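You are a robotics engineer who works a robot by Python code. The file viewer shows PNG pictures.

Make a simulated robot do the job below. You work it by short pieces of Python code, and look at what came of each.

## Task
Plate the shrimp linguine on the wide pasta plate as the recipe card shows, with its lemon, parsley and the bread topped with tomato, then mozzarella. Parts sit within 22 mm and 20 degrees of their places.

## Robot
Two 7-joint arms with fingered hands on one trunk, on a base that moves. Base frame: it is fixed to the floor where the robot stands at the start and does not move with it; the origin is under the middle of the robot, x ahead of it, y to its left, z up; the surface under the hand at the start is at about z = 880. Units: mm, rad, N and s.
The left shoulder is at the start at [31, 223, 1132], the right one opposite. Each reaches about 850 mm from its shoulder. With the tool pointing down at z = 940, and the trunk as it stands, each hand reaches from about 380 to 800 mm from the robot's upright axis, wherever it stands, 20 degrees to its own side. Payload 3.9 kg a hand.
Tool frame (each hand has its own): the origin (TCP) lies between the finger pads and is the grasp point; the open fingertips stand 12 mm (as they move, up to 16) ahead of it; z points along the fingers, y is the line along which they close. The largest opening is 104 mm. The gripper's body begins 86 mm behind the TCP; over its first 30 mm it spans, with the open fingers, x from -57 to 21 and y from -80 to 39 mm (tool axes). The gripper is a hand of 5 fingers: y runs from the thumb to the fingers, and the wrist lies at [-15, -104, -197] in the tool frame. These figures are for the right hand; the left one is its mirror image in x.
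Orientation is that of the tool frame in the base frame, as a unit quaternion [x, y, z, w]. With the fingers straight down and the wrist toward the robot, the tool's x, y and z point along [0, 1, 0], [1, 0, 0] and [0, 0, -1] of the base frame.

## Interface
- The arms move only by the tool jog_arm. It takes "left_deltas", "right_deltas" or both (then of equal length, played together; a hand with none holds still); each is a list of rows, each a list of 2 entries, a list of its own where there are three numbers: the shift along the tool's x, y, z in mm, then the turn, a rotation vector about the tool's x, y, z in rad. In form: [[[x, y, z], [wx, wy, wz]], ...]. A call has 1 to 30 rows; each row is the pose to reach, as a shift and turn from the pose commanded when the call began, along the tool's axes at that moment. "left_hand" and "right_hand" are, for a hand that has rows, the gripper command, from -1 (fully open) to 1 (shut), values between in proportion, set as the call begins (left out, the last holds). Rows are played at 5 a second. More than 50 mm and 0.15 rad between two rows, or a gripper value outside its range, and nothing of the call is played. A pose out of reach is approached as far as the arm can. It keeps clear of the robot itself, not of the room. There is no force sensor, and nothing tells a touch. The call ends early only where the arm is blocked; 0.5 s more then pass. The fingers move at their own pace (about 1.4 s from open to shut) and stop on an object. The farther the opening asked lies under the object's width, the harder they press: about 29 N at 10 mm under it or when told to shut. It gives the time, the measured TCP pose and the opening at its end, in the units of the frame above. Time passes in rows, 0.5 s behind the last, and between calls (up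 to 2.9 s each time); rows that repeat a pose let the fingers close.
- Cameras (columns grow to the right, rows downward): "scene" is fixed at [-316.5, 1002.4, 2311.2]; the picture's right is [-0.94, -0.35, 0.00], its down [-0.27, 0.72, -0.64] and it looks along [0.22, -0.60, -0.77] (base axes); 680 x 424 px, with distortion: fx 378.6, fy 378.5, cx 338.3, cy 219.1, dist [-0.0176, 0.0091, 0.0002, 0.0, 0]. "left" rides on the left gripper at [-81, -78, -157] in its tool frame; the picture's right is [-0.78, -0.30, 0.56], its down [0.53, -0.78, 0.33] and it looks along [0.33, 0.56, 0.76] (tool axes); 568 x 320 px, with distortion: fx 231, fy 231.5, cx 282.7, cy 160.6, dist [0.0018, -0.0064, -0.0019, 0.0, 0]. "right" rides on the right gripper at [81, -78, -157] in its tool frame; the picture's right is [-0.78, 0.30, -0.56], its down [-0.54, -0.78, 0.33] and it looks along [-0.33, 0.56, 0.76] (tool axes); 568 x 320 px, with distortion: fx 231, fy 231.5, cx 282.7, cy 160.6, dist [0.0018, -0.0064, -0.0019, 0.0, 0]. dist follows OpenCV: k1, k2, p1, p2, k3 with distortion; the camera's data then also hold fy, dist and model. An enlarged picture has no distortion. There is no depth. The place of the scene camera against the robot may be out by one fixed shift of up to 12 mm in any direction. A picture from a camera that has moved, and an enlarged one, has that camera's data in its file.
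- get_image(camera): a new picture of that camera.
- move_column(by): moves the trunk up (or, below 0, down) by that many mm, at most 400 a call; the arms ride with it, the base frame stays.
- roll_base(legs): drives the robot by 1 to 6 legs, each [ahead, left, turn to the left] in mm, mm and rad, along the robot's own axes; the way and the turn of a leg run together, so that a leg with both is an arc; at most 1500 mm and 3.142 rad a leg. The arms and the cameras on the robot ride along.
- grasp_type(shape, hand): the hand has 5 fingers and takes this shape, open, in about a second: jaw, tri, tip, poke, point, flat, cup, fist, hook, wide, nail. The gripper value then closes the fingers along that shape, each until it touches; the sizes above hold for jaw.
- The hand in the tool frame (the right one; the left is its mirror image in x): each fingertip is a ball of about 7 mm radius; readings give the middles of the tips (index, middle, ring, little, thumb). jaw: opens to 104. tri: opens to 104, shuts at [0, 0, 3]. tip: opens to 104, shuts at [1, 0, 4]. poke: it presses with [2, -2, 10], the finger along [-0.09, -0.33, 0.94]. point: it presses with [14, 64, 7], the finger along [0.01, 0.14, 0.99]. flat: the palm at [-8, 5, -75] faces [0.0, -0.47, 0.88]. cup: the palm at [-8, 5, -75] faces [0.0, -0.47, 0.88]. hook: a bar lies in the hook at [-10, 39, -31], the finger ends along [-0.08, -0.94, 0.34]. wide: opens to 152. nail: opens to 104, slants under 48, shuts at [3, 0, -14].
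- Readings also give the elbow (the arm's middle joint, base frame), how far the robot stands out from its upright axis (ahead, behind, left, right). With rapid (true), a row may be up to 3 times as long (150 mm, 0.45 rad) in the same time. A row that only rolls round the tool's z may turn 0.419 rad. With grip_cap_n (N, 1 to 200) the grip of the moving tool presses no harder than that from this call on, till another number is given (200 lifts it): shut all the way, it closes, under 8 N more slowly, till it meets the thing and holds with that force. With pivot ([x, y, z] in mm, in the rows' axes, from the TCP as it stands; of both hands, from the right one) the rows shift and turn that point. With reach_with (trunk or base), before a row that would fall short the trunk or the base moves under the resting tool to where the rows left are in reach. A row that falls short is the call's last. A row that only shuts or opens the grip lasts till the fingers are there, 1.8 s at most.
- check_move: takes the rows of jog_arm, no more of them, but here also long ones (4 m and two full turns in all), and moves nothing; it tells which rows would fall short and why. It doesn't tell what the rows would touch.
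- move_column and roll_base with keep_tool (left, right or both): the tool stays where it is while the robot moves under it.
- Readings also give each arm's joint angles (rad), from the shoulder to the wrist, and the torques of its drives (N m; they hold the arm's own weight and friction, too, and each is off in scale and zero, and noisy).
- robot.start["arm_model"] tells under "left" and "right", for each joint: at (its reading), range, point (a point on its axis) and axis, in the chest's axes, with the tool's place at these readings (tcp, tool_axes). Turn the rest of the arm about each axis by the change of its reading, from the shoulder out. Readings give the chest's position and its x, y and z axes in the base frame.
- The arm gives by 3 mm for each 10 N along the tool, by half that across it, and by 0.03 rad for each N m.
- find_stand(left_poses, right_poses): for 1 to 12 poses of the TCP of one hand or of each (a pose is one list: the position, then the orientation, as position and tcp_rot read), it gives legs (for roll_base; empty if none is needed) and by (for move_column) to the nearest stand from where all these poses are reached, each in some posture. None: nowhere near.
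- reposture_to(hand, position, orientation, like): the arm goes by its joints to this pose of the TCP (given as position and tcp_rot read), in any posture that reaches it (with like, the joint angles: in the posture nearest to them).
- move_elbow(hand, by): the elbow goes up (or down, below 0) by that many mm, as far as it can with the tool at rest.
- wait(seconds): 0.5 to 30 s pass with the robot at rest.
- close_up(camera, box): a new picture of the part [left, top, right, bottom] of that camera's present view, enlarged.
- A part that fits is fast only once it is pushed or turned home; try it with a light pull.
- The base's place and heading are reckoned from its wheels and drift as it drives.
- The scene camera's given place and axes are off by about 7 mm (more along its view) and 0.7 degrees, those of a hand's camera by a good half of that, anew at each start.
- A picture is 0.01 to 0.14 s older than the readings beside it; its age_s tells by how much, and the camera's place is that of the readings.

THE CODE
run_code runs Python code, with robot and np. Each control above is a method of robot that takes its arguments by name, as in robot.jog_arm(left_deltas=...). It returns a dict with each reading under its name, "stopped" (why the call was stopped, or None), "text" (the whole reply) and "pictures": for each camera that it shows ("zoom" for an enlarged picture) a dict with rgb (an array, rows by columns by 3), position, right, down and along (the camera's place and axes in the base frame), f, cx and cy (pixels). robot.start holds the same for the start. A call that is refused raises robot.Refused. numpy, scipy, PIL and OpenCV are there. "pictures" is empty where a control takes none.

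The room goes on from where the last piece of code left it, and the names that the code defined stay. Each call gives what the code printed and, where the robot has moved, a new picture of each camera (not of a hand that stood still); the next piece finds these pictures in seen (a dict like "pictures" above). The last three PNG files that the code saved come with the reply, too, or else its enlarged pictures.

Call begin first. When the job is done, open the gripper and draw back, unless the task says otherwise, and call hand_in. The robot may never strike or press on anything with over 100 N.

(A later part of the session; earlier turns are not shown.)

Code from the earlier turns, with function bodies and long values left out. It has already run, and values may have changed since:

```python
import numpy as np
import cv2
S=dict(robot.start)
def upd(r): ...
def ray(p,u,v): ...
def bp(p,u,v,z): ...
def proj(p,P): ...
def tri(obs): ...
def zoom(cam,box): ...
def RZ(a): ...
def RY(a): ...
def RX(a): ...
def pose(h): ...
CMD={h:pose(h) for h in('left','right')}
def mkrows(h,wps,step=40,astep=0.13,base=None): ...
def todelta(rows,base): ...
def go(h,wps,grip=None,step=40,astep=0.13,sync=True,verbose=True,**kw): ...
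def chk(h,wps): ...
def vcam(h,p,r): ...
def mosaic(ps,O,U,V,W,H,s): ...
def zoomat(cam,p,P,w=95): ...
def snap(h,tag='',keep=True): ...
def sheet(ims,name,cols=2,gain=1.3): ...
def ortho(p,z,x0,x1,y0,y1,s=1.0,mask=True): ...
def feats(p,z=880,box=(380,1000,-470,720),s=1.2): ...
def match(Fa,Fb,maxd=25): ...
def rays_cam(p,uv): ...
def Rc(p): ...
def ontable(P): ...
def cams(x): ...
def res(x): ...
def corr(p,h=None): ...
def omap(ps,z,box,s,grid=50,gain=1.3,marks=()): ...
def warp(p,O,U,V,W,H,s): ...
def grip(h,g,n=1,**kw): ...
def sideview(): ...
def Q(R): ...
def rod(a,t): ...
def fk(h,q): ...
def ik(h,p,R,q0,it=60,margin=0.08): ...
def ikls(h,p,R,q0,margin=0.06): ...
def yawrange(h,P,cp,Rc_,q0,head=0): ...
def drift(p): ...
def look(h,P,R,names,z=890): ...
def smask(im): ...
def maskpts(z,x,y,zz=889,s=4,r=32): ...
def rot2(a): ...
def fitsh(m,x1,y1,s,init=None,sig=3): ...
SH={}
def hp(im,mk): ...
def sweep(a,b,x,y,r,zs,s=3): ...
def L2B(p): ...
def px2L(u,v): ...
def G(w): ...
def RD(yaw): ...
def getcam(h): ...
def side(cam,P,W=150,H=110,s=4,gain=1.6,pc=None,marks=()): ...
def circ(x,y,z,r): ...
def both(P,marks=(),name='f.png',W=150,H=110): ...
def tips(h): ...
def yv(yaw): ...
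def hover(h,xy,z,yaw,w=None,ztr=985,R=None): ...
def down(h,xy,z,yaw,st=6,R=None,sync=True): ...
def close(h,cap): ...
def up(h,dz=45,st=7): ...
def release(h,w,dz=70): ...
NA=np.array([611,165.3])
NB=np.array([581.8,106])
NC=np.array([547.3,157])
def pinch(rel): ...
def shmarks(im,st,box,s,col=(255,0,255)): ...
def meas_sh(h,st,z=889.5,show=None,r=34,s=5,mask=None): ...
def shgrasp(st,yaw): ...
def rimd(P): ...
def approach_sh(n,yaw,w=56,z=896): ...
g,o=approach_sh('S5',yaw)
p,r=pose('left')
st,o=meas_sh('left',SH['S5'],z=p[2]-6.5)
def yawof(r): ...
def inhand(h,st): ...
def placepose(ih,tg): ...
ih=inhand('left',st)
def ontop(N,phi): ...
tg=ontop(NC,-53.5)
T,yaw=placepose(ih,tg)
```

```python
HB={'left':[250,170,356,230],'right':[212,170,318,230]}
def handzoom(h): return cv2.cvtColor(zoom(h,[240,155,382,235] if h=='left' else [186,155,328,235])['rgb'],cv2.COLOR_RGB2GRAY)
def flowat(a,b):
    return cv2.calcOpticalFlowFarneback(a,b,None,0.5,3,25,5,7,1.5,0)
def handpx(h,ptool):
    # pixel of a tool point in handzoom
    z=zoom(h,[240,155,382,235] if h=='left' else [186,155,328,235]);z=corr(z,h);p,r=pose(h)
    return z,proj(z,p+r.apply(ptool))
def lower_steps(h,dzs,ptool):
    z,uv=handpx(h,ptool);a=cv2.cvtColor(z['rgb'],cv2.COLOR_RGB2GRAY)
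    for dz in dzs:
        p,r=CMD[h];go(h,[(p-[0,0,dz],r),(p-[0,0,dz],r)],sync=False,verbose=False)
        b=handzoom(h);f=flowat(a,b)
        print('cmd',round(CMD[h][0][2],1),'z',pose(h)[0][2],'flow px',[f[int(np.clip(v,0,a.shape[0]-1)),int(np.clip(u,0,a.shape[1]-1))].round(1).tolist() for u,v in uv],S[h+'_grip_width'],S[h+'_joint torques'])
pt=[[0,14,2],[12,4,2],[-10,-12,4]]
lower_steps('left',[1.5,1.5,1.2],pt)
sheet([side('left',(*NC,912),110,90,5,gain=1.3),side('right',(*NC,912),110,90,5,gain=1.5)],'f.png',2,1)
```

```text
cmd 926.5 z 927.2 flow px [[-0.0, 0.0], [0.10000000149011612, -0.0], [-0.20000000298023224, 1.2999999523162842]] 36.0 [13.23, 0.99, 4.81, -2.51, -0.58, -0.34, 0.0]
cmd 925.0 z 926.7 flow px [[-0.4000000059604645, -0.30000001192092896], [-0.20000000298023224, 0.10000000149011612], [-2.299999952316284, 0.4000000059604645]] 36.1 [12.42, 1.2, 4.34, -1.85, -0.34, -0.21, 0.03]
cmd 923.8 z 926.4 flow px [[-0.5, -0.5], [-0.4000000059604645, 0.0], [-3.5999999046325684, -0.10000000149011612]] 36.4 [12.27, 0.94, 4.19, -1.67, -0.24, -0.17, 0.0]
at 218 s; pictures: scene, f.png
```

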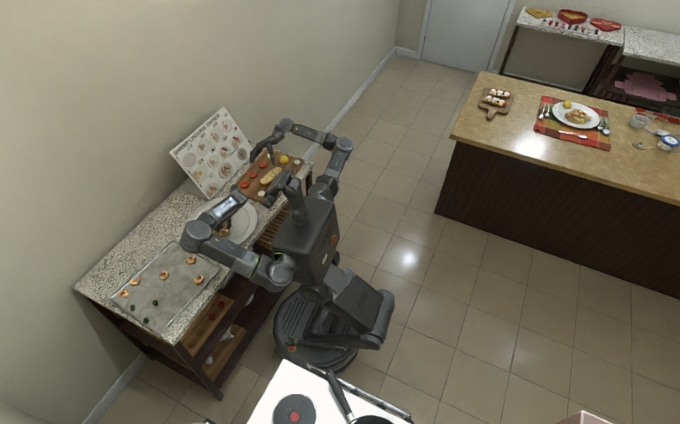

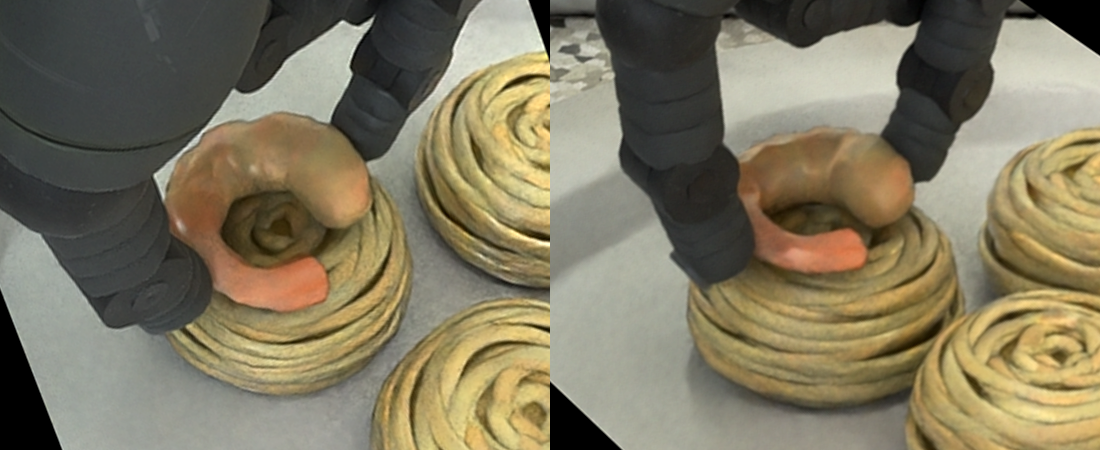

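```python
p,r=CMD['left'];go('left',[(p+[0,0,1.5],r)],sync=False)
release('left',54,60)
def plateview(h='left',z=918,box=(480,700,0,220),s=3.5,gain=1.2,sh=(),marks=()):
    p=getcam(h);c=((box[0]+box[1])/2,(box[2]+box[3])/2,z)
    zc=corr(zoomat(h,p,c,260),h);im=omap([p,zc],z,box,s,grid=0,gain=gain,marks=marks)
    for t in sh: shmarks(im,t,box,s)
    return im
sheet([plateview(z=919,box=(500,600,110,210),s=5,sh=[tg]),side('right',(*NC,912),110,90,5,gain=1.5)],'f.png',2,1)
```

```text
left at [545.9 156.5 926.6] err [-1.4 -0.5  1.3] aerr [ 0.4 -0.2  0.3] w 36.4 t 218.6 
open 53.7 [[0.3, 33.9, 3.6], [9.2, -3.2, -48.3], [-0.6, -34.9, 2.7]]
left at [546.1 156.5 986.2] err [-1.2 -0.5  0.9] aerr [ 0.4 -0.4  0.2] w 54.3 t 221.5
at 221 s; pictures: scene, left, f.png
```

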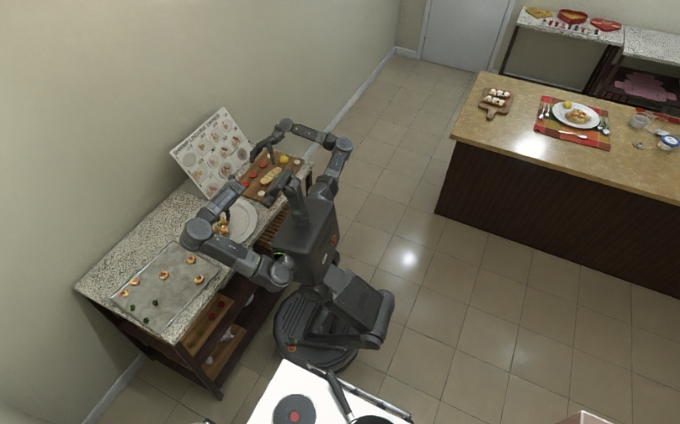

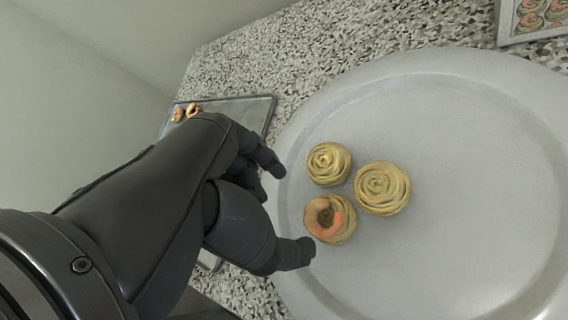

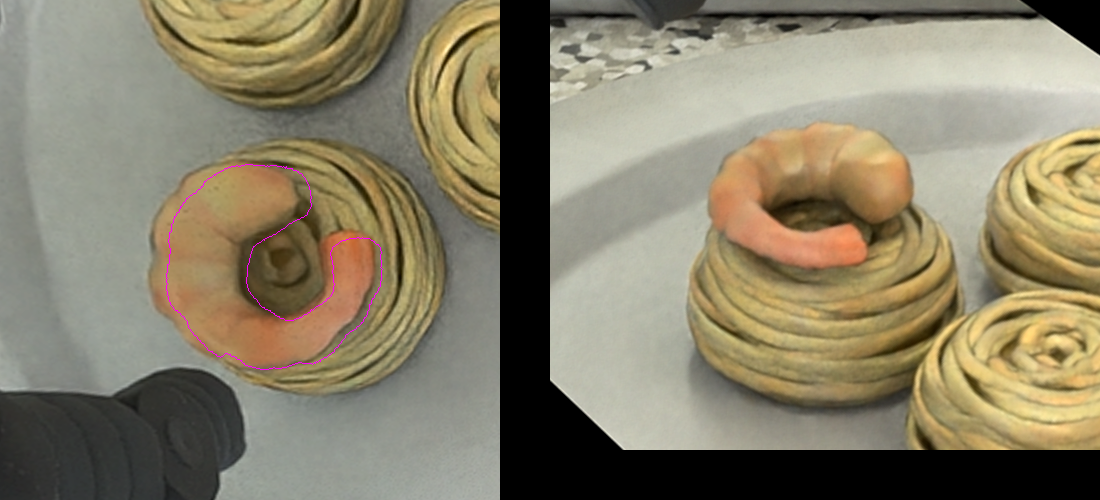

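```python
def pick_sh(n,yaw,w=56,z=896,cap=3):
    g,o=approach_sh(n,yaw,w)
    down('left',g,z,yaw)
    a=side('left',(*g,892),90,68,5,gain=1.3)
    if pose('left')[0][2]-z>3.5:
        print('HIGH');sheet([o,a],'f.png',2,1);return None
    close('left',cap);up('left',40,5)
    p,r=pose('left')
    st,o2=meas_sh('left',SH[n],z=p[2]-6.8)
    sheet([o,a,o2,side('right',p-[0,0,4],90,68,5,gain=1.8)],'f.png',4,1)
    ih=inhand('left',st);print('in hand',ih);return ih
ih=pick_sh('S3',-65)
```

```text
shrimp [670.1 452.3  32.8] 0.97
rim clearance [76.4, 117.1]
left at [668.8 452.1 896.4] err [-1.1 -0.3  0.4] aerr [-0.   0.2  0.1] w 54.9 t 227.8 
closed 38.4 [[-0.3, 25.1, 4.0], [8.1, -3.8, -53.4], [0.0, -28.3, 3.0]]
left at [669.1 451.5 936.1] err [-0.8 -0.9  0.1] aerr [-0.   0.2  0.1] w 38.4 t 231.8 
shrimp [671.1 449.8  33.6] 0.93
in hand [ 2.3  1.1 98.5]
at 232 s; pictures: scene, left, f.png
```

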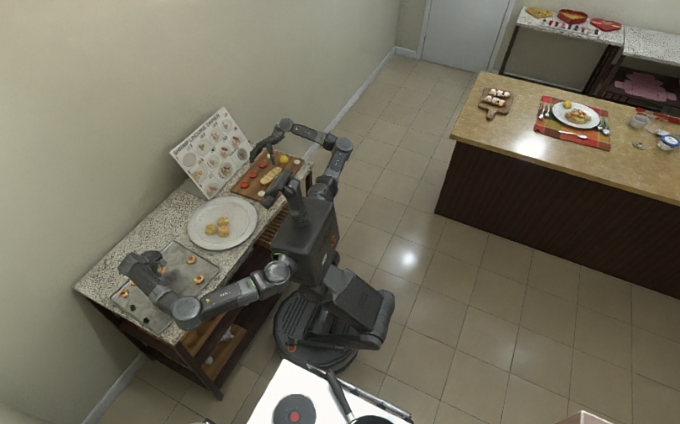

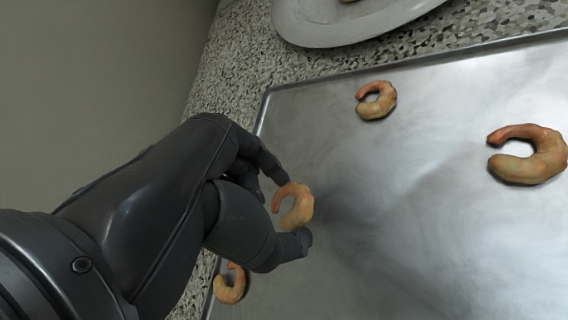

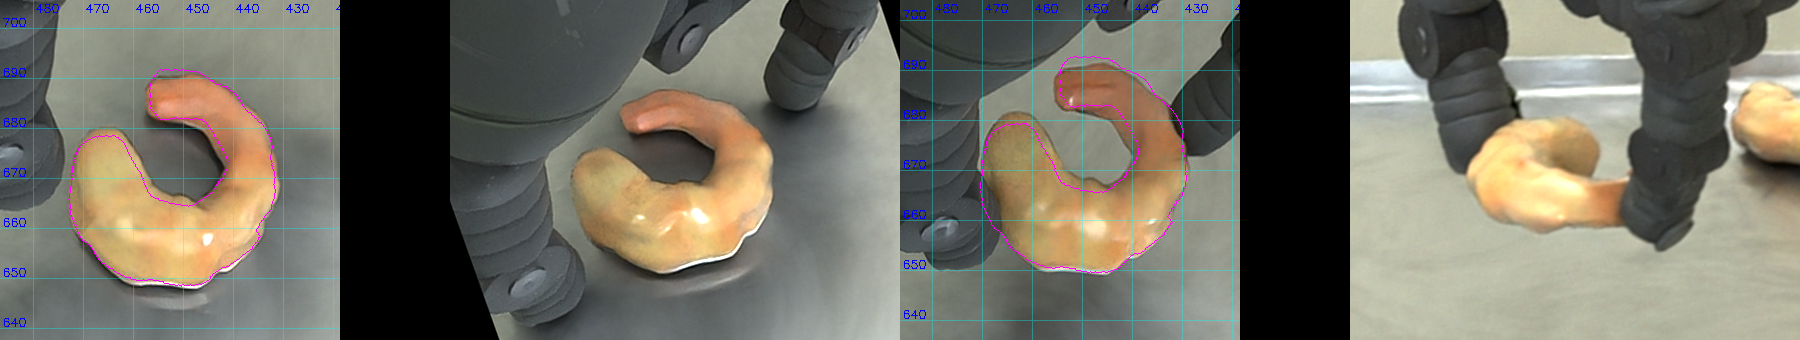

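```python
tg=ontop(NB,16.5);T,yaw=placepose(ih,tg);print(T,yaw)
r=chk('left',[((670,452,985),RD(-65)),((*T,985),RD(yaw)),((*T,926),RD(yaw))])
def touchdown(h,n=4,dz=1.2):
    for i in range(n):
        p,r=CMD[h];go(h,[(p-[0,0,dz],r),(p-[0,0,dz],r)],sync=False,verbose=False)
        print('cmd',round(CMD[h][0][2],1),'z',pose(h)[0][2],S[h+'_grip_width'],S[h+'_joint torques'])
if 'every row is in reach' in r['text']:
    hover('left',T,945,yaw);down('left',T,929.5,yaw,5)
    a=side('left',(*NB,915),110,90,5,gain=1.3)
    touchdown('left',3)
    sheet([a,side('left',(*NB,915),110,90,5,gain=1.3),side('right',(*NB,915),110,90,5,gain=1.5)],'f.png',3,1)
```

```text
[581.6 107.3] -81.99938811227857
every row is in reach
left fingertips at the last pose, as now bent (base frame): [[583.0, 83.0, 921.0], [587.0, 112.0, 978.0], [603.0, 118.0, 985.0], [615.0, 119.0, 992.0], [576.0, 135.0, 922.0]]
left at [581.  108.1 930.8] err [-0.6  0.8  1.3] aerr [ 0.1 -0.1 -0.1] w 38.4 t 237.1 
cmd 928.3 z 928.6 38.4 [16.35, 0.43, 6.69, -0.94, 0.08, 0.74, 0.12]
cmd 927.1 z 927.8 38.4 [16.05, -0.08, 6.8, -1.26, 0.13, 0.74, 0.02]
cmd 925.9 z 927.5 38.4 [16.12, 0.76, 6.51, -0.71, 0.15, 0.59, -0.04]
at 239 s; pictures: scene, left, f.png
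```

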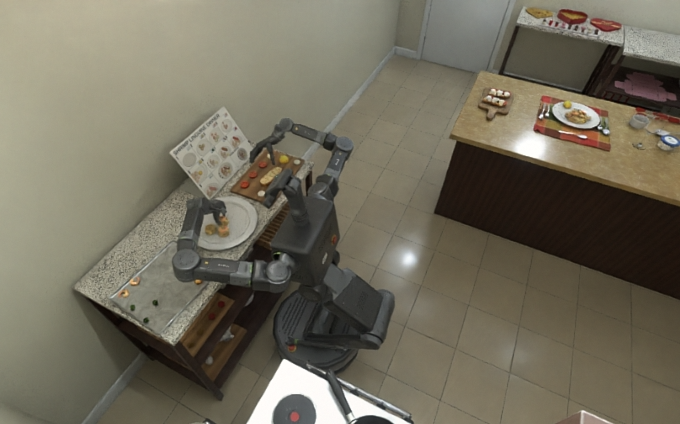

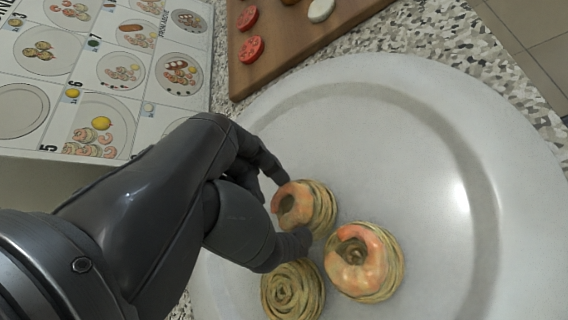

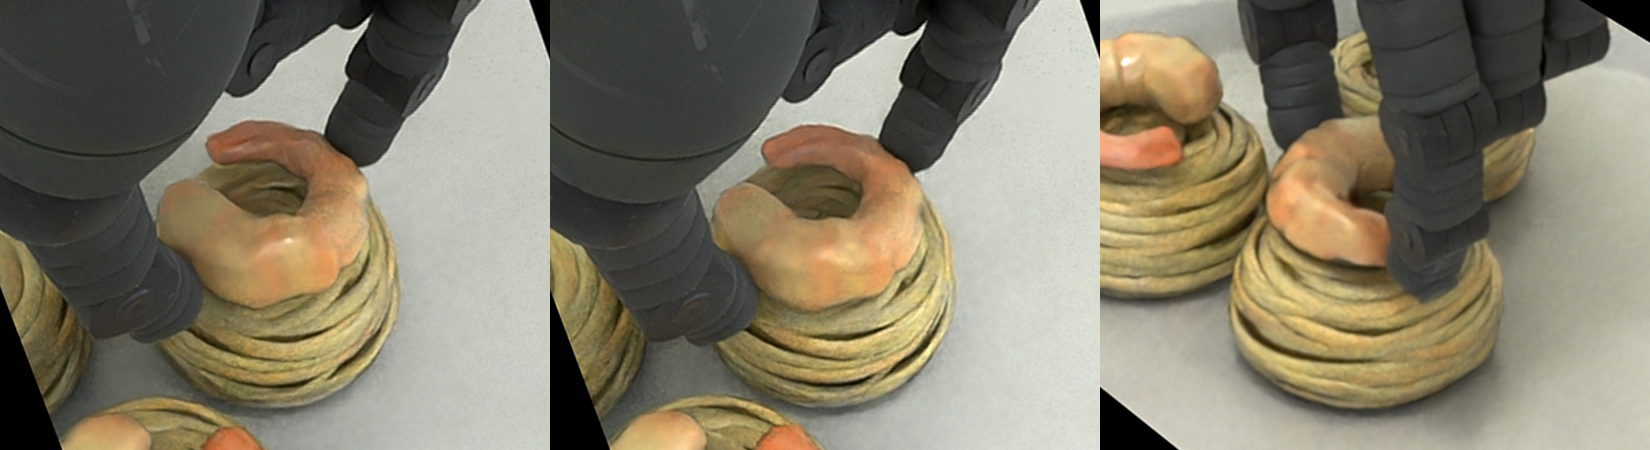

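```python
release('left',52,60)
tB=tg
sheet([plateview(z=919,box=(510,650,60,200),s=3.6,sh=[tg]),side('right',(*NB,912),110,90,5,gain=1.5)],'f.png',2,1)
```

```text
open 51.1 [[0.0, 33.5, 3.5], [8.3, -4.2, -47.7], [0.1, -34.1, 3.2]]
left at [581.  107.7 985.8] err [-0.6  0.4 -0.1] aerr [ 0.1 -0.1 -0.1] w 51.0 t 241.8
at 242 s; pictures: scene, left, f.png
```

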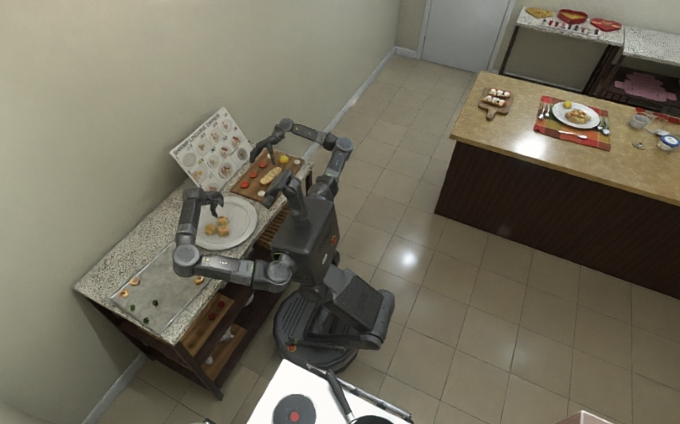

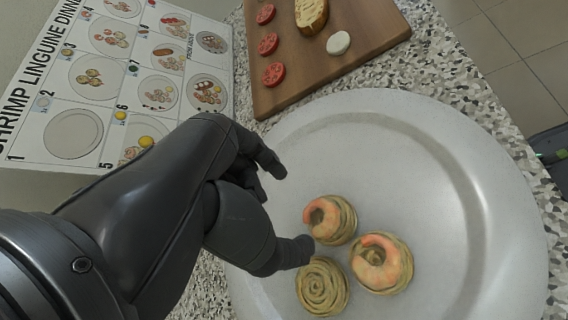

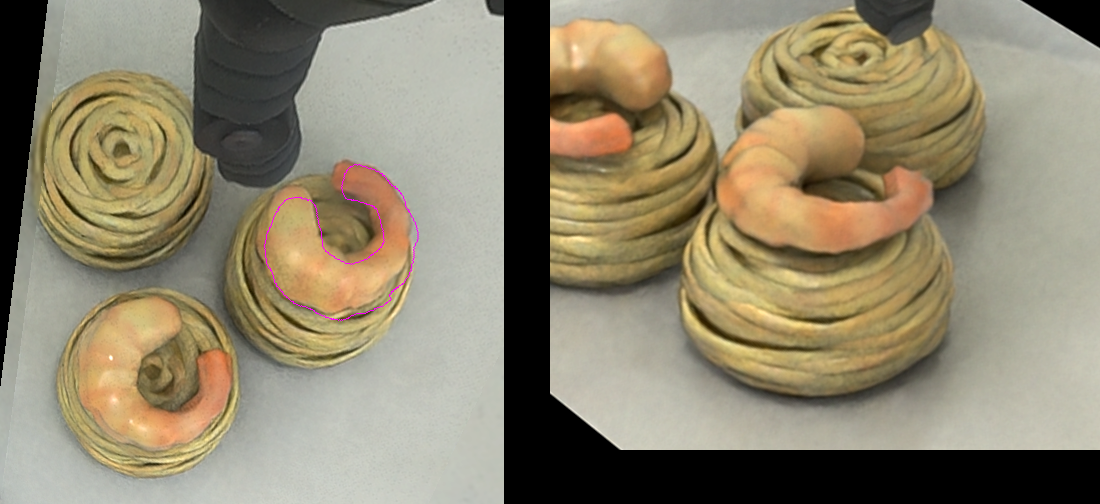

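```python
r=chk('left',[((620,300,985),RD(-20)),((767,520,985),RD(65)),((767,520,895),RD(65))])
if 'every row is in reach' in r['text']:
    go('left',[((620,300,985),RD(-20))],verbose=False)
    yaw=65
    g,o=approach_sh('S2',yaw,53)
    go('left',[((*g,908),RD(yaw),6),((*g,908),RD(yaw))])
    sheet([o,side('left',(*g,892),110,90,5,gain=1.3),side('right',(*g,892),110,90,5,gain=1.8)],'f.png',3,1)
```

```text
every row is in reach
left fingertips at the last pose, as now bent (base frame): [[782.0, 549.0, 890.0], [759.0, 520.0, 942.0], [742.0, 524.0, 949.0], [732.0, 528.0, 956.0], [754.0, 489.0, 891.0]]
shrimp [768.3 520.4 -46.3] 0.98
rim clearance [2.3, 19.6]
left at [770.1 520.7 908.5] err [0.7 0.5 0.5] aerr [0.2 0.1 0. ] w 52.5 t 249.9
at 250 s; pictures: scene, left, f.png
```

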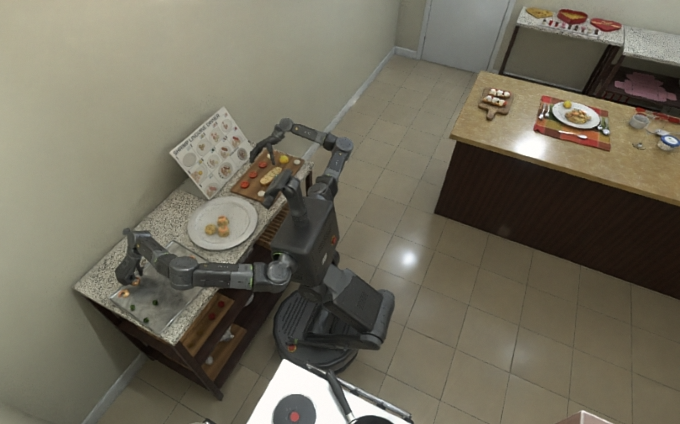

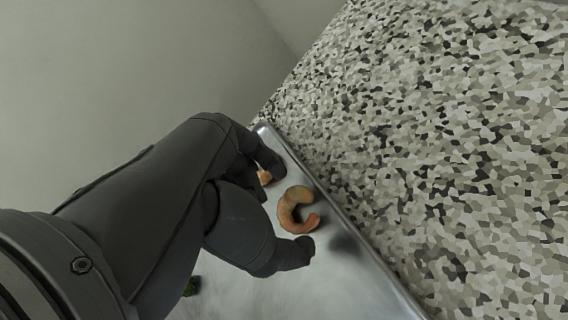

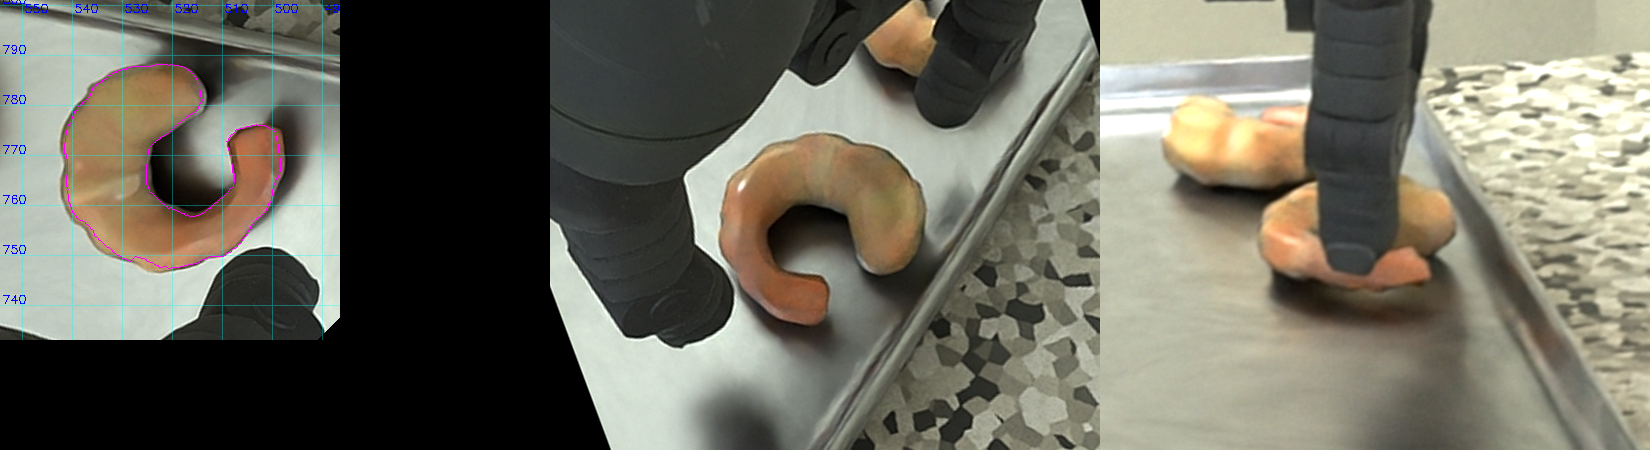

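```python
g2=g+[-1.5,0.3]
go('left',[((*g2,906),RD(yaw)),((*g2,896),RD(yaw),4),((*g2,896),RD(yaw))],sync=False)
a=side('left',(*g,892),90,68,5,gain=1.3)
if pose('left')[0][2]<899:
    close('left',3)
    p,r=CMD['left'];go('left',[(p+[-2,0.4,3],r,4)],sync=False,verbose=False);up('left',37,5)
    p,r=pose('left')
    st,o2=meas_sh('left',SH['S2'],z=p[2]-6.8)
    sheet([a,o2,side('right',p-[0,0,4],90,68,5,gain=1.8)],'f.png',3,1)
    ih=inhand('left',st);print(ih)
else: sheet([a],'f.png',1,1)
```

```text
left at [770.1 520.2 896.6] err [ 2.2 -0.3  0.6] aerr [ 0.2  0.1 -0.1] w 52.5 t 251.1 
closed 36.7 [[0.3, 24.6, 4.2], [7.9, -4.1, -52.2], [-0.1, -27.7, 3.4]]
left at [767.8 520.2 936.7] err [ 1.9 -0.7  0.7] aerr [ 0.2  0.1 -0.1] w 36.7 t 255.0 
shrimp [766.3 517.9 -47.2] 0.91
[  -2.7    0.4 -112.1]
at 255 s; pictures: scene, left, f.png
```

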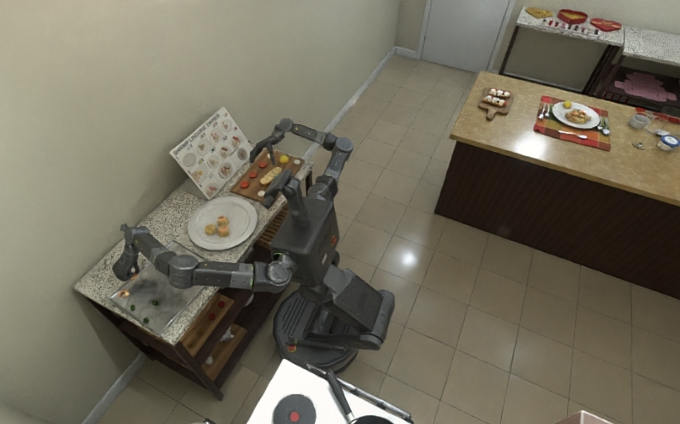

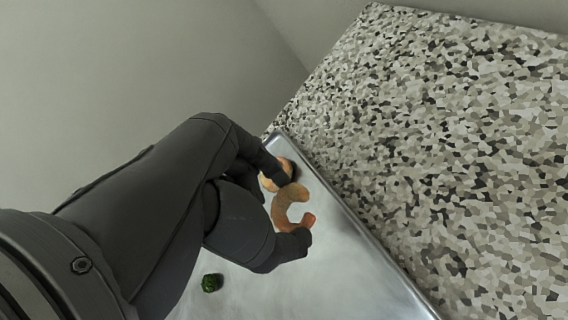

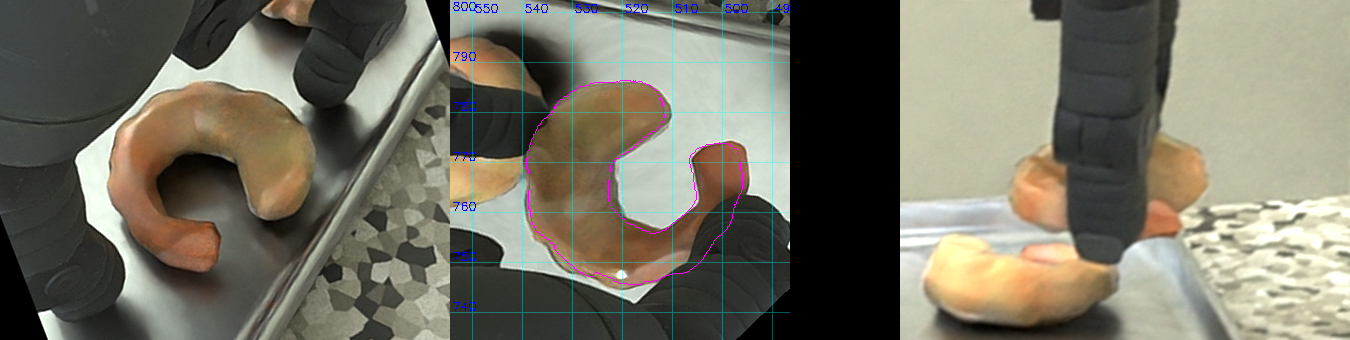

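```python
tg=ontop(NA,-124.5);T,yaw=placepose(ih,tg);print(T,yaw)
go('left',[((767,520,985),RD(65),20),((700,400,985),RD(30))],verbose=False)
hover('left',T,945,yaw);down('left',T,929.5,yaw,5)
a=side('left',(*NA,915),110,90,5,gain=1.3)
touchdown('left',3)
sheet([a,side('left',(*NA,915),110,90,5,gain=1.3),side('right',(*NA,915),110,90,5,gain=1.5)],'f.png',3,1)
```

```text
[612.1 164.2] -12.414120945926243
left at [613.2 163.8 931.1] err [ 1.1 -0.4  1.6] aerr [-0.1 -0.2  0.2] w 36.7 t 261.8 
cmd 928.3 z 928.0 36.7 [15.61, 0.25, 6.0, -2.77, -0.63, 0.16, 0.06]
cmd 927.1 z 927.0 36.7 [14.7, -0.26, 6.13, -2.72, -0.46, 0.07, 0.07]
cmd 925.9 z 927.0 36.5 [13.99, 0.13, 5.34, -2.63, -0.43, 0.14, 0.01]
at 264 s; pictures: scene, left, f.png
```

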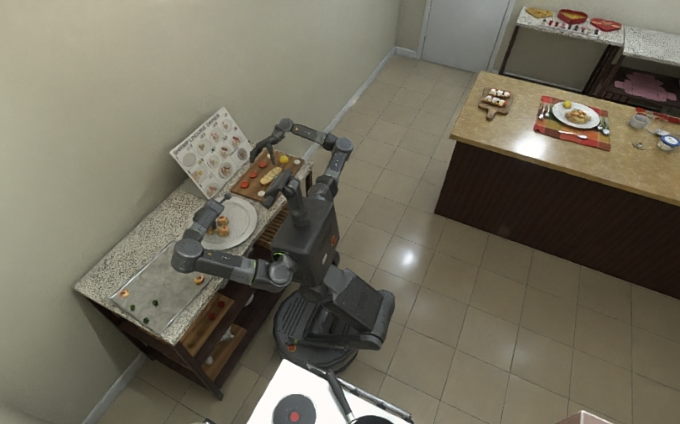

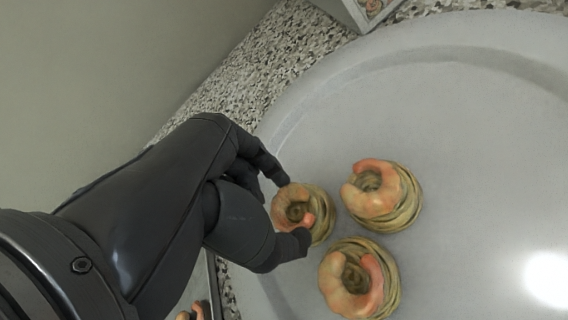

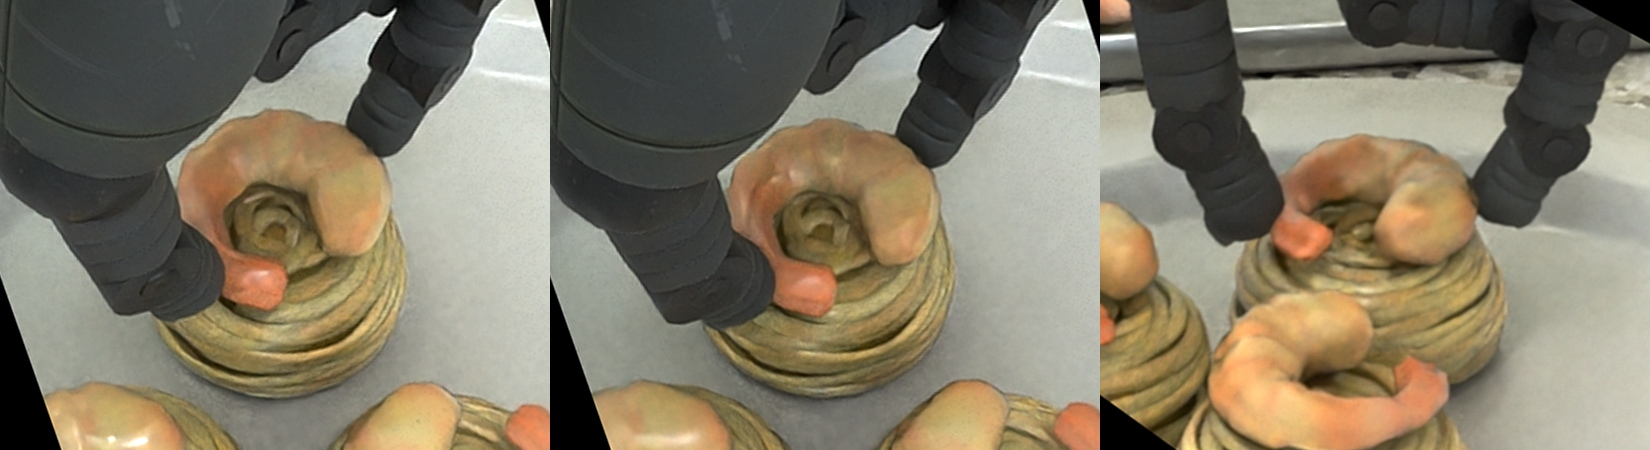

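```python
release('left',50,60);tA=tg
a=plateview(z=919,box=(510,650,60,200),s=3.2,sh=[tA,tB])
yaw=25
g,o=approach_sh('S4',yaw,51)
go('left',[((*g,908),RD(yaw),6),((*g,908),RD(yaw))])
sheet([a,o,side('left',(*g,892),100,90,5,gain=1.3),side('right',(*g,892),100,90,5,gain=1.8)],'f.png',4,1)
```

```text
open 49.8 [[0.2, 31.5, 3.6], [8.0, -4.2, -47.6], [0.2, -33.1, 3.2]]
left at [612.3 164.4 985.8] err [ 0.2  0.2 -0.1] aerr [ 0.   0.  -0.1] w 49.8 t 266.8 
shrimp [607.4 341.1  -9.6] 0.98
rim clearance [41.4, 1.9]
left at [606.  343.2 907.7] err [-0.1  0.7 -0.3] aerr [0.1 0.2 0. ] w 50.3 t 270.8
at 271 s; pictures: scene, left, f.png
```

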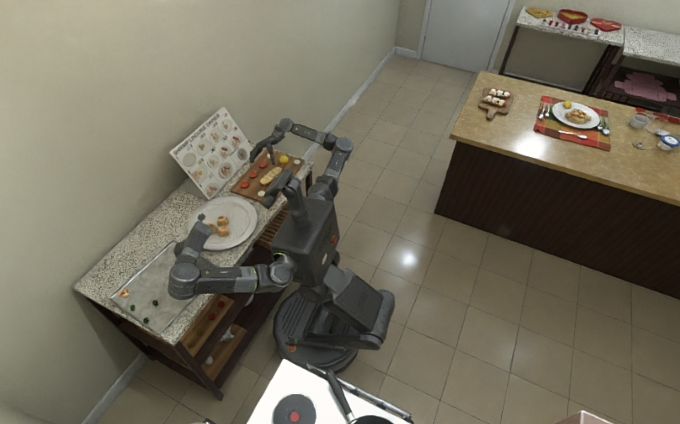

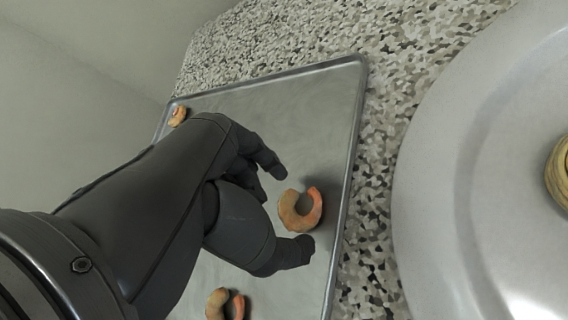

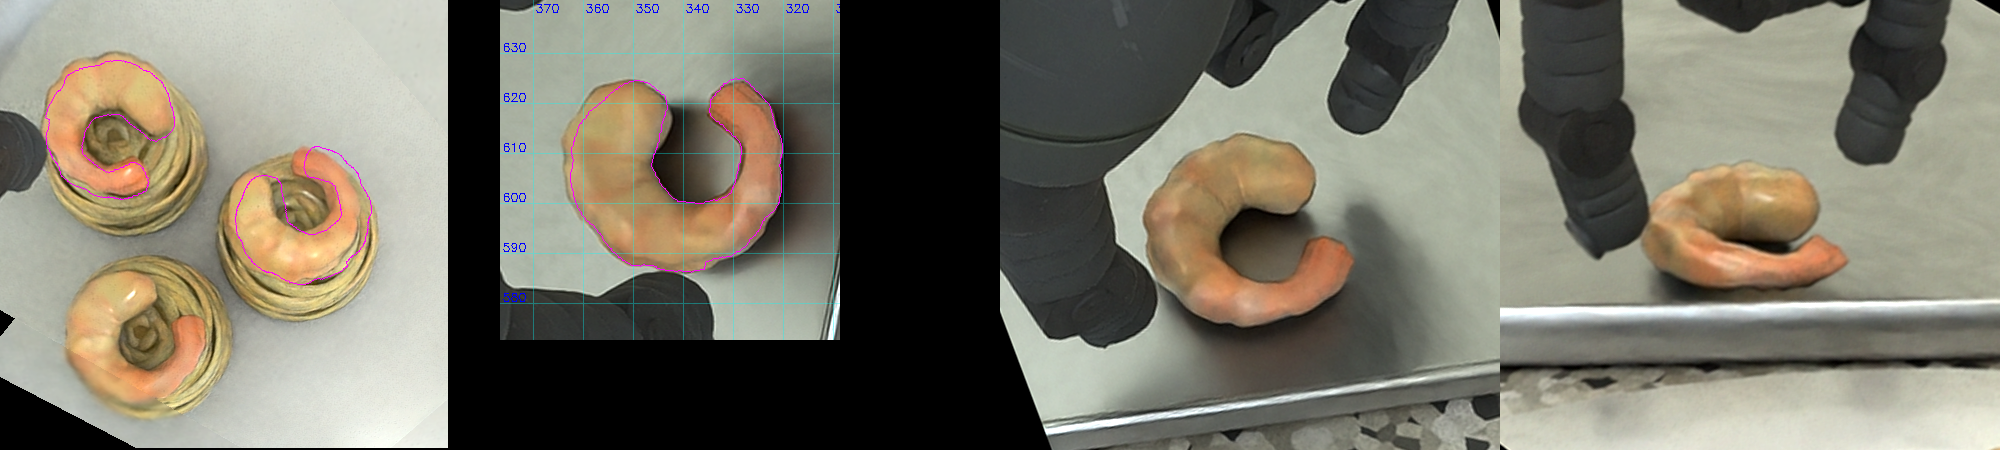

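```python
def finish_pick(n,g,yaw,z=896,cap=3):
    go('left',[((*g,z),RD(yaw),4),((*g,z),RD(yaw))],sync=False)
    a=side('left',(*g,892),90,68,5,gain=1.3)
    if pose('left')[0][2]<z+3:
        close('left',cap);up('left',40,5)
        p,r=pose('left')
        st,o2=meas_sh('left',SH[n],z=p[2]-6.8)
        sheet([a,o2,side('right',p-[0,0,4],90,68,5,gain=1.8)],'f.png',3,1)
        ih=inhand('left',st);print(ih);return ih
    else: sheet([a],'f.png',1,1)
ih=finish_pick('S4',g+[0,0.7],yaw)
```

```text
left at [607.  342.3 895.8] err [ 0.9 -0.9 -0.2] aerr [ 0.1 -0.1  0. ] w 50.3 t 272.0 
closed 34.1 [[0.2, 23.1, 4.0], [8.2, -3.3, -52.2], [-0.8, -26.9, 2.5]]
left at [606.6 343.  935.6] err [ 0.5 -0.2 -0.4] aerr [0.1 0.1 0. ] w 34.1 t 275.1 
shrimp [604.9 341.3 -11. ] 0.95
[ -2.3  -0.8 -36. ]
at 275 s; pictures: scene, left, f.png
```

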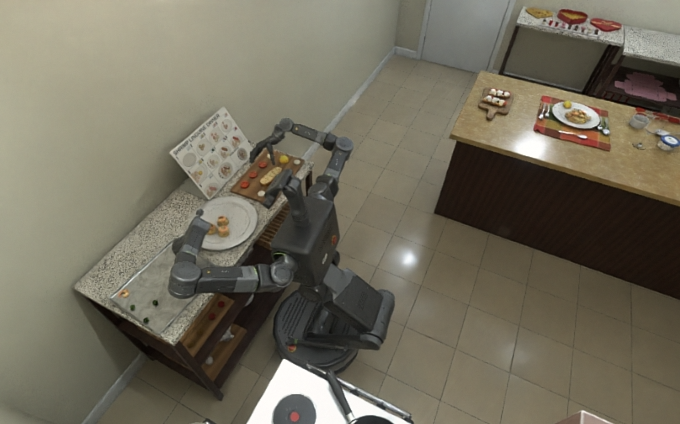

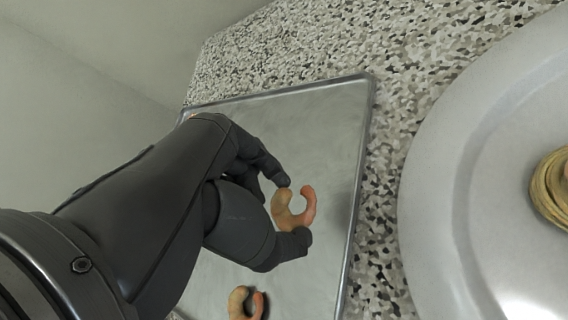

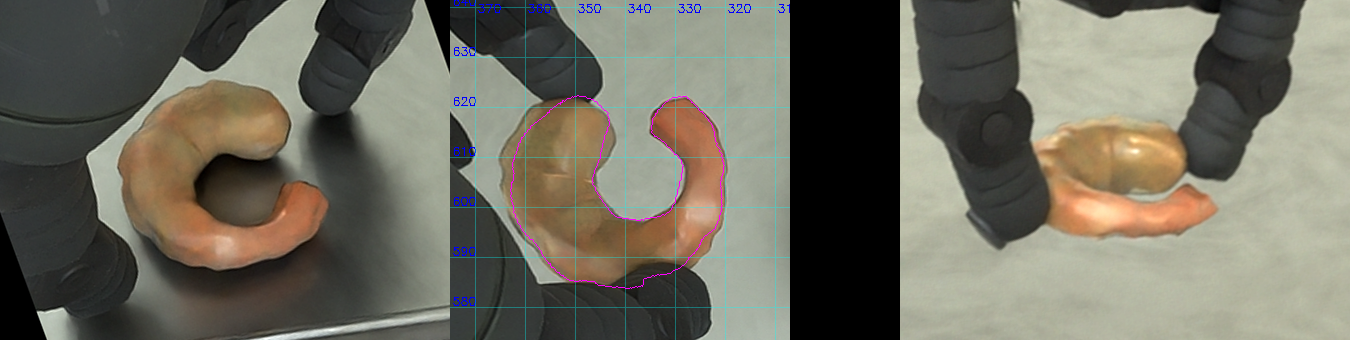

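```python
tD=np.array([665,148.5,-124.]);T,yaw=placepose(ih,tD);print(T,yaw)
r=chk('left',[((607,343,985),RD(25)),((*T,985),RD(yaw)),((*T,898),RD(yaw))])
if 'every row is in reach' in r['text']:
    hover('left',T,945,yaw);down('left',T,901.5,yaw,6)
    touchdown('left',3)
    sheet([side('left',(*T,895),110,90,5,gain=1.3),side('right',(*T,895),110,90,5,gain=1.5)],'f.png',2,1)
```

```text
[665.9 146.3] -88.00205149737637
every row is in reach
left fingertips at the last pose, as now bent (base frame): [[667.0, 124.0, 895.0], [674.0, 151.0, 951.0], [691.0, 154.0, 959.0], [703.0, 155.0, 965.0], [665.0, 175.0, 896.0]]
left at [665.6 145.5 901.6] err [-0.3 -0.8  0.1] aerr [ 0.1 -0.2  0.1] w 34.0 t 282.5 
cmd 900.3 z 900.8 34.7 [19.35, 0.4, 6.67, 0.09, 0.44, 0.45, 0.06]
cmd 899.1 z 899.4 34.7 [18.75, -0.12, 6.17, -0.34, 0.48, 0.5, 0.02]
cmd 897.9 z 898.9 34.5 [16.88, -0.24, 5.54, -0.05, 0.18, 0.4, 0.05]
at 285 s; pictures: scene, left, f.png
```

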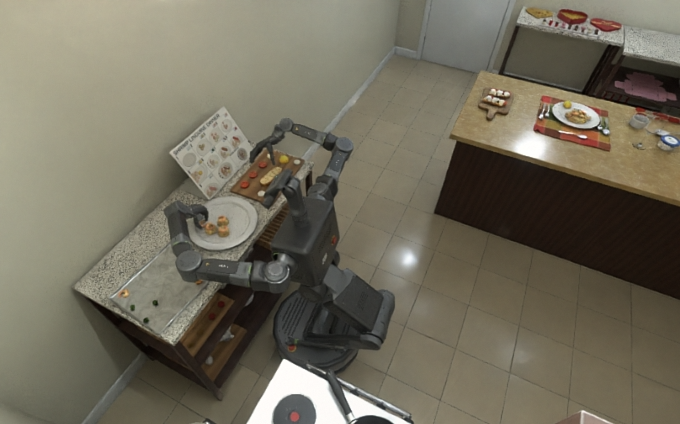

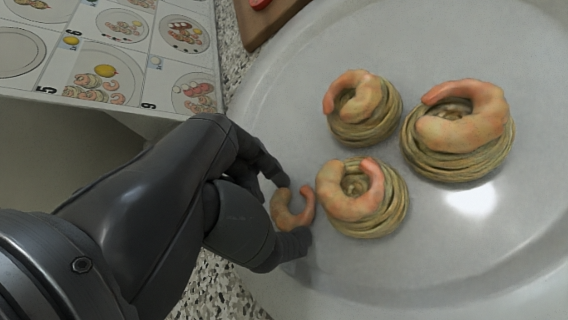

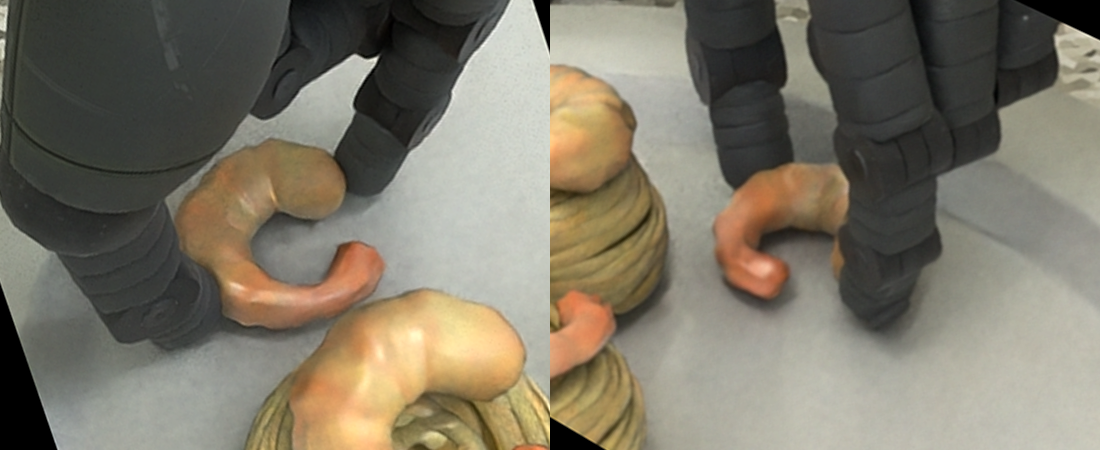

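```python
release('left',48,85)
f,a=meas_sh('left',tD,z=891.5,r=28)
r=chk('left',[((700,400,985),RD(0)),((770,587,985),RD(42)),((770,587,895),RD(42))])
if 'every row is in reach' in r['text']:
    go('left',[((700,400,985),RD(0))],verbose=False,astep=0.11)
    yaw=42
    g,o=approach_sh('S1',yaw,52)
    go('left',[((*g,908),RD(yaw),6),((*g,908),RD(yaw))])
    sheet([a,o,side('left',(*g,892),100,90,5,gain=1.3),side('right',(*g,892),100,90,5,gain=1.8)],'f.png',4,1)
```

```text
open 50.9 [[-0.2, 34.1, 4.1], [7.6, -4.2, -48.1], [-0.4, -32.2, 2.8]]
left at [664.7 146.2 984.7] err [-1.2 -0.1  1.8] aerr [ 0.1 -0.2  0.1] w 48.1 t 288.2 
shrimp [ 664.2  146.3 -121.9] 0.97
every row is in reach
left fingertips at the last pose, as now bent (base frame): [[794.0, 608.0, 889.0], [762.0, 590.0, 941.0], [749.0, 601.0, 948.0], [741.0, 609.0, 955.0], [747.0, 565.0, 890.0]]
shrimp [770.7 586.9  87.6] 0.96
rim clearance [2.0, 42.7]
left at [771.5 587.4 906.4] err [ 1.3 -0.5 -1.6] aerr [-0.2 -0.1  0.2] w 51.2 t 295.6
at 296 s; pictures: scene, left, f.png
```

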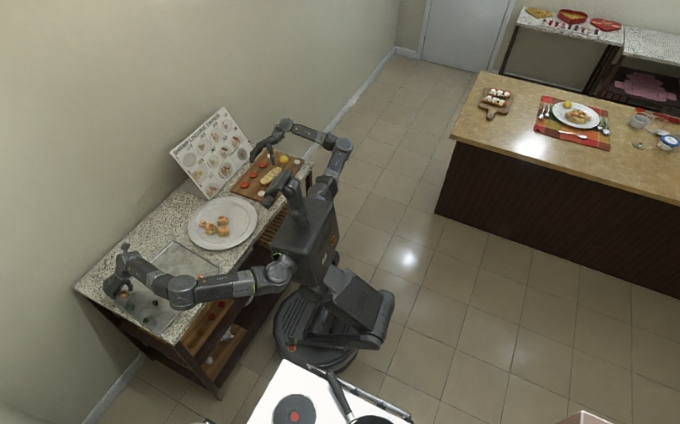

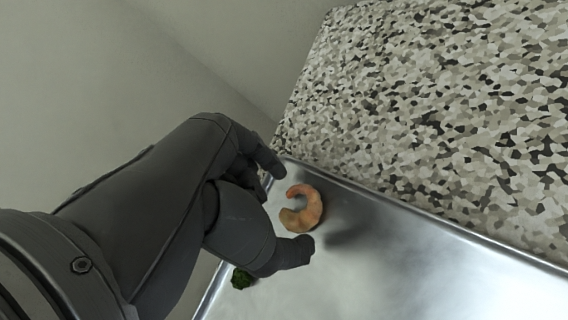

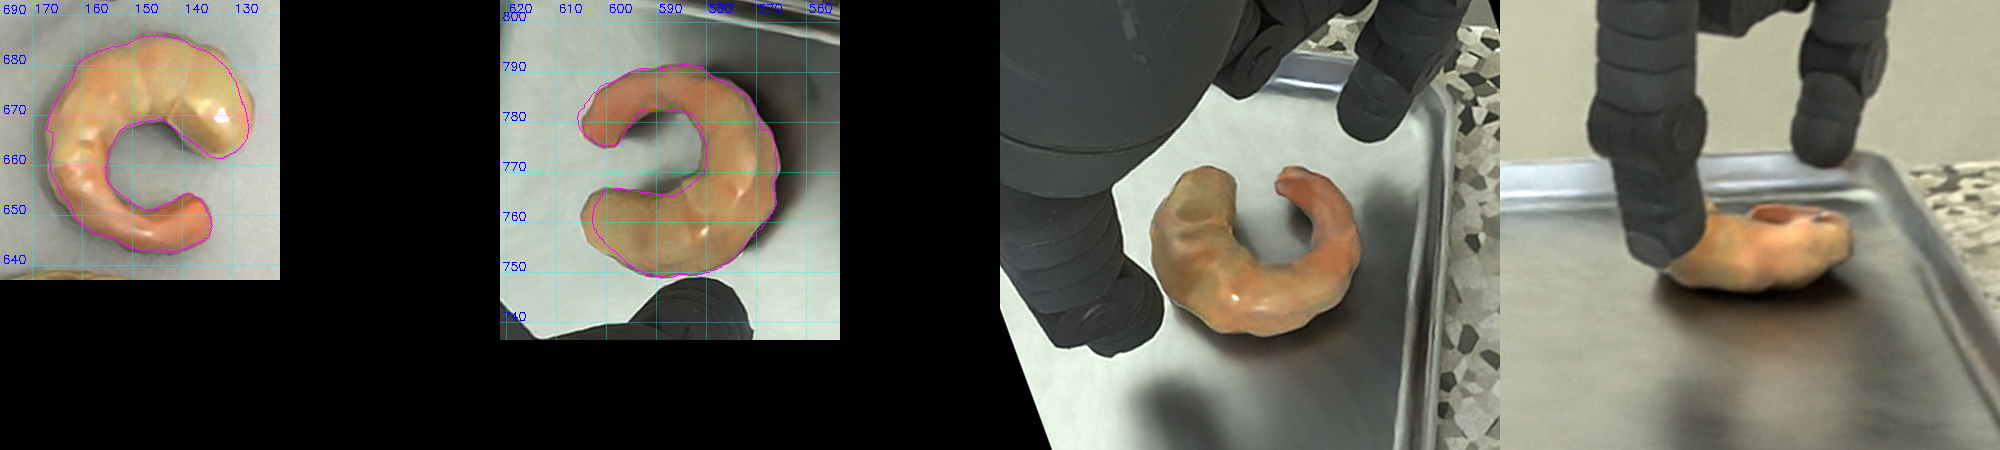

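```python
SD=f
ih=finish_pick('S1',g+[-1,0],yaw,z=896.5)
```

```text
left at [769.3 587.1 897.1] err [ 0.1 -0.8  0.6] aerr [-0.1 -0.2  0.2] w 51.5 t 296.8 
closed 38.6 [[-0.5, 25.6, 4.3], [8.0, -3.9, -52.0], [-0.3, -27.9, 2.6]]
left at [769.1 588.9 935.4] err [-0.1  1.  -1.1] aerr [-0.3 -0.   0.2] w 36.6 t 299.8 
shrimp [771.  585.8  84.8] 0.93
[-0.7 -3.5 42.6]
at 300 s; pictures: scene, left, f.png
```

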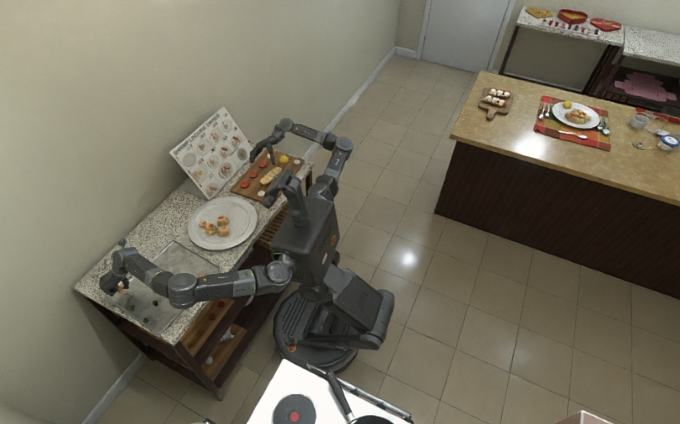

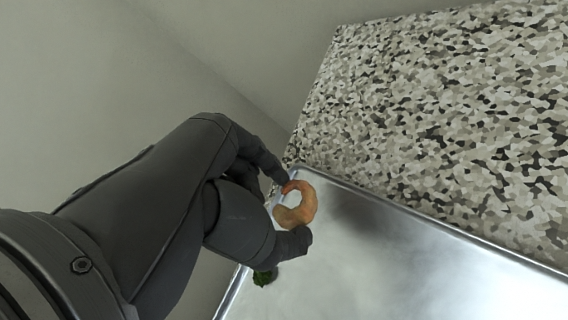

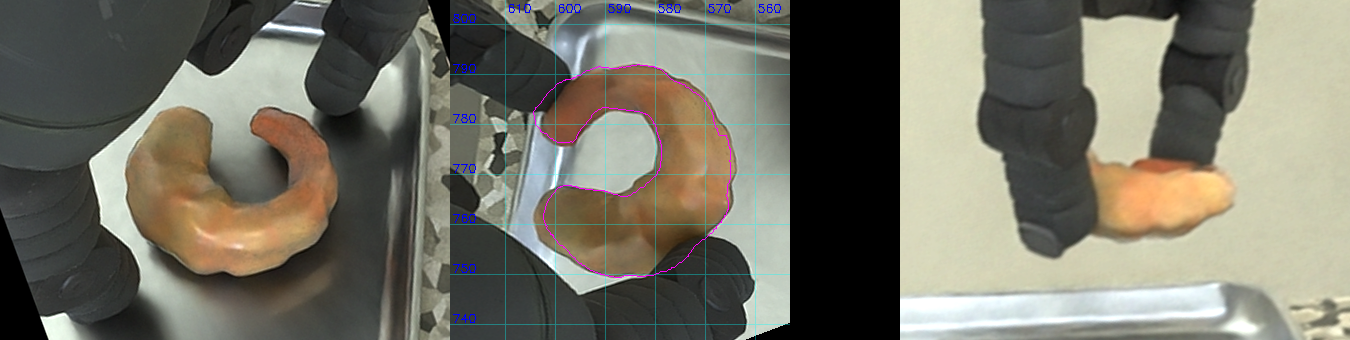

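```python
go('left',[((760,570,920),RD(42),12),((680,480,915),RD(-10),15),((680,480,902),RD(-10),5)],astep=0.1,sync=False)
down('left',(680,480),897.5,-10,2)
release('left',54,32)
p,r=pose('left');SH['S1']=np.r_[p[:2]+rot2(-10)@ih[:2],ih[2]-10]
f,o=meas_sh('left',SH['S1']);SH['S1']=f
sheet([o,side('right',(680,480,892),100,68,5,gain=1.8)],'f.png',2,1)
```

```text
left at [680.4 481.  901.3] err [ 0.4  1.  -0.7] aerr [-0.1  0.1  0.2] w 37.8 t 303.4 
left at [679.7 479.  898. ] err [-0.3 -1.   0.5] aerr [0.1 0.1 0.2] w 37.8 t 304.2 
open 54.3 [[-0.1, 33.5, 4.0], [8.7, -4.4, -48.3], [-0.3, -34.8, 3.1]]
left at [678.7 478.8 928.9] err [-1.3 -1.2 -0.6] aerr [ 0.1  0.1 -0.4] w 54.3 t 307.3 
shrimp [680.3 476.4  33.5] 0.97
at 307 s; pictures: scene, left, f.png
```

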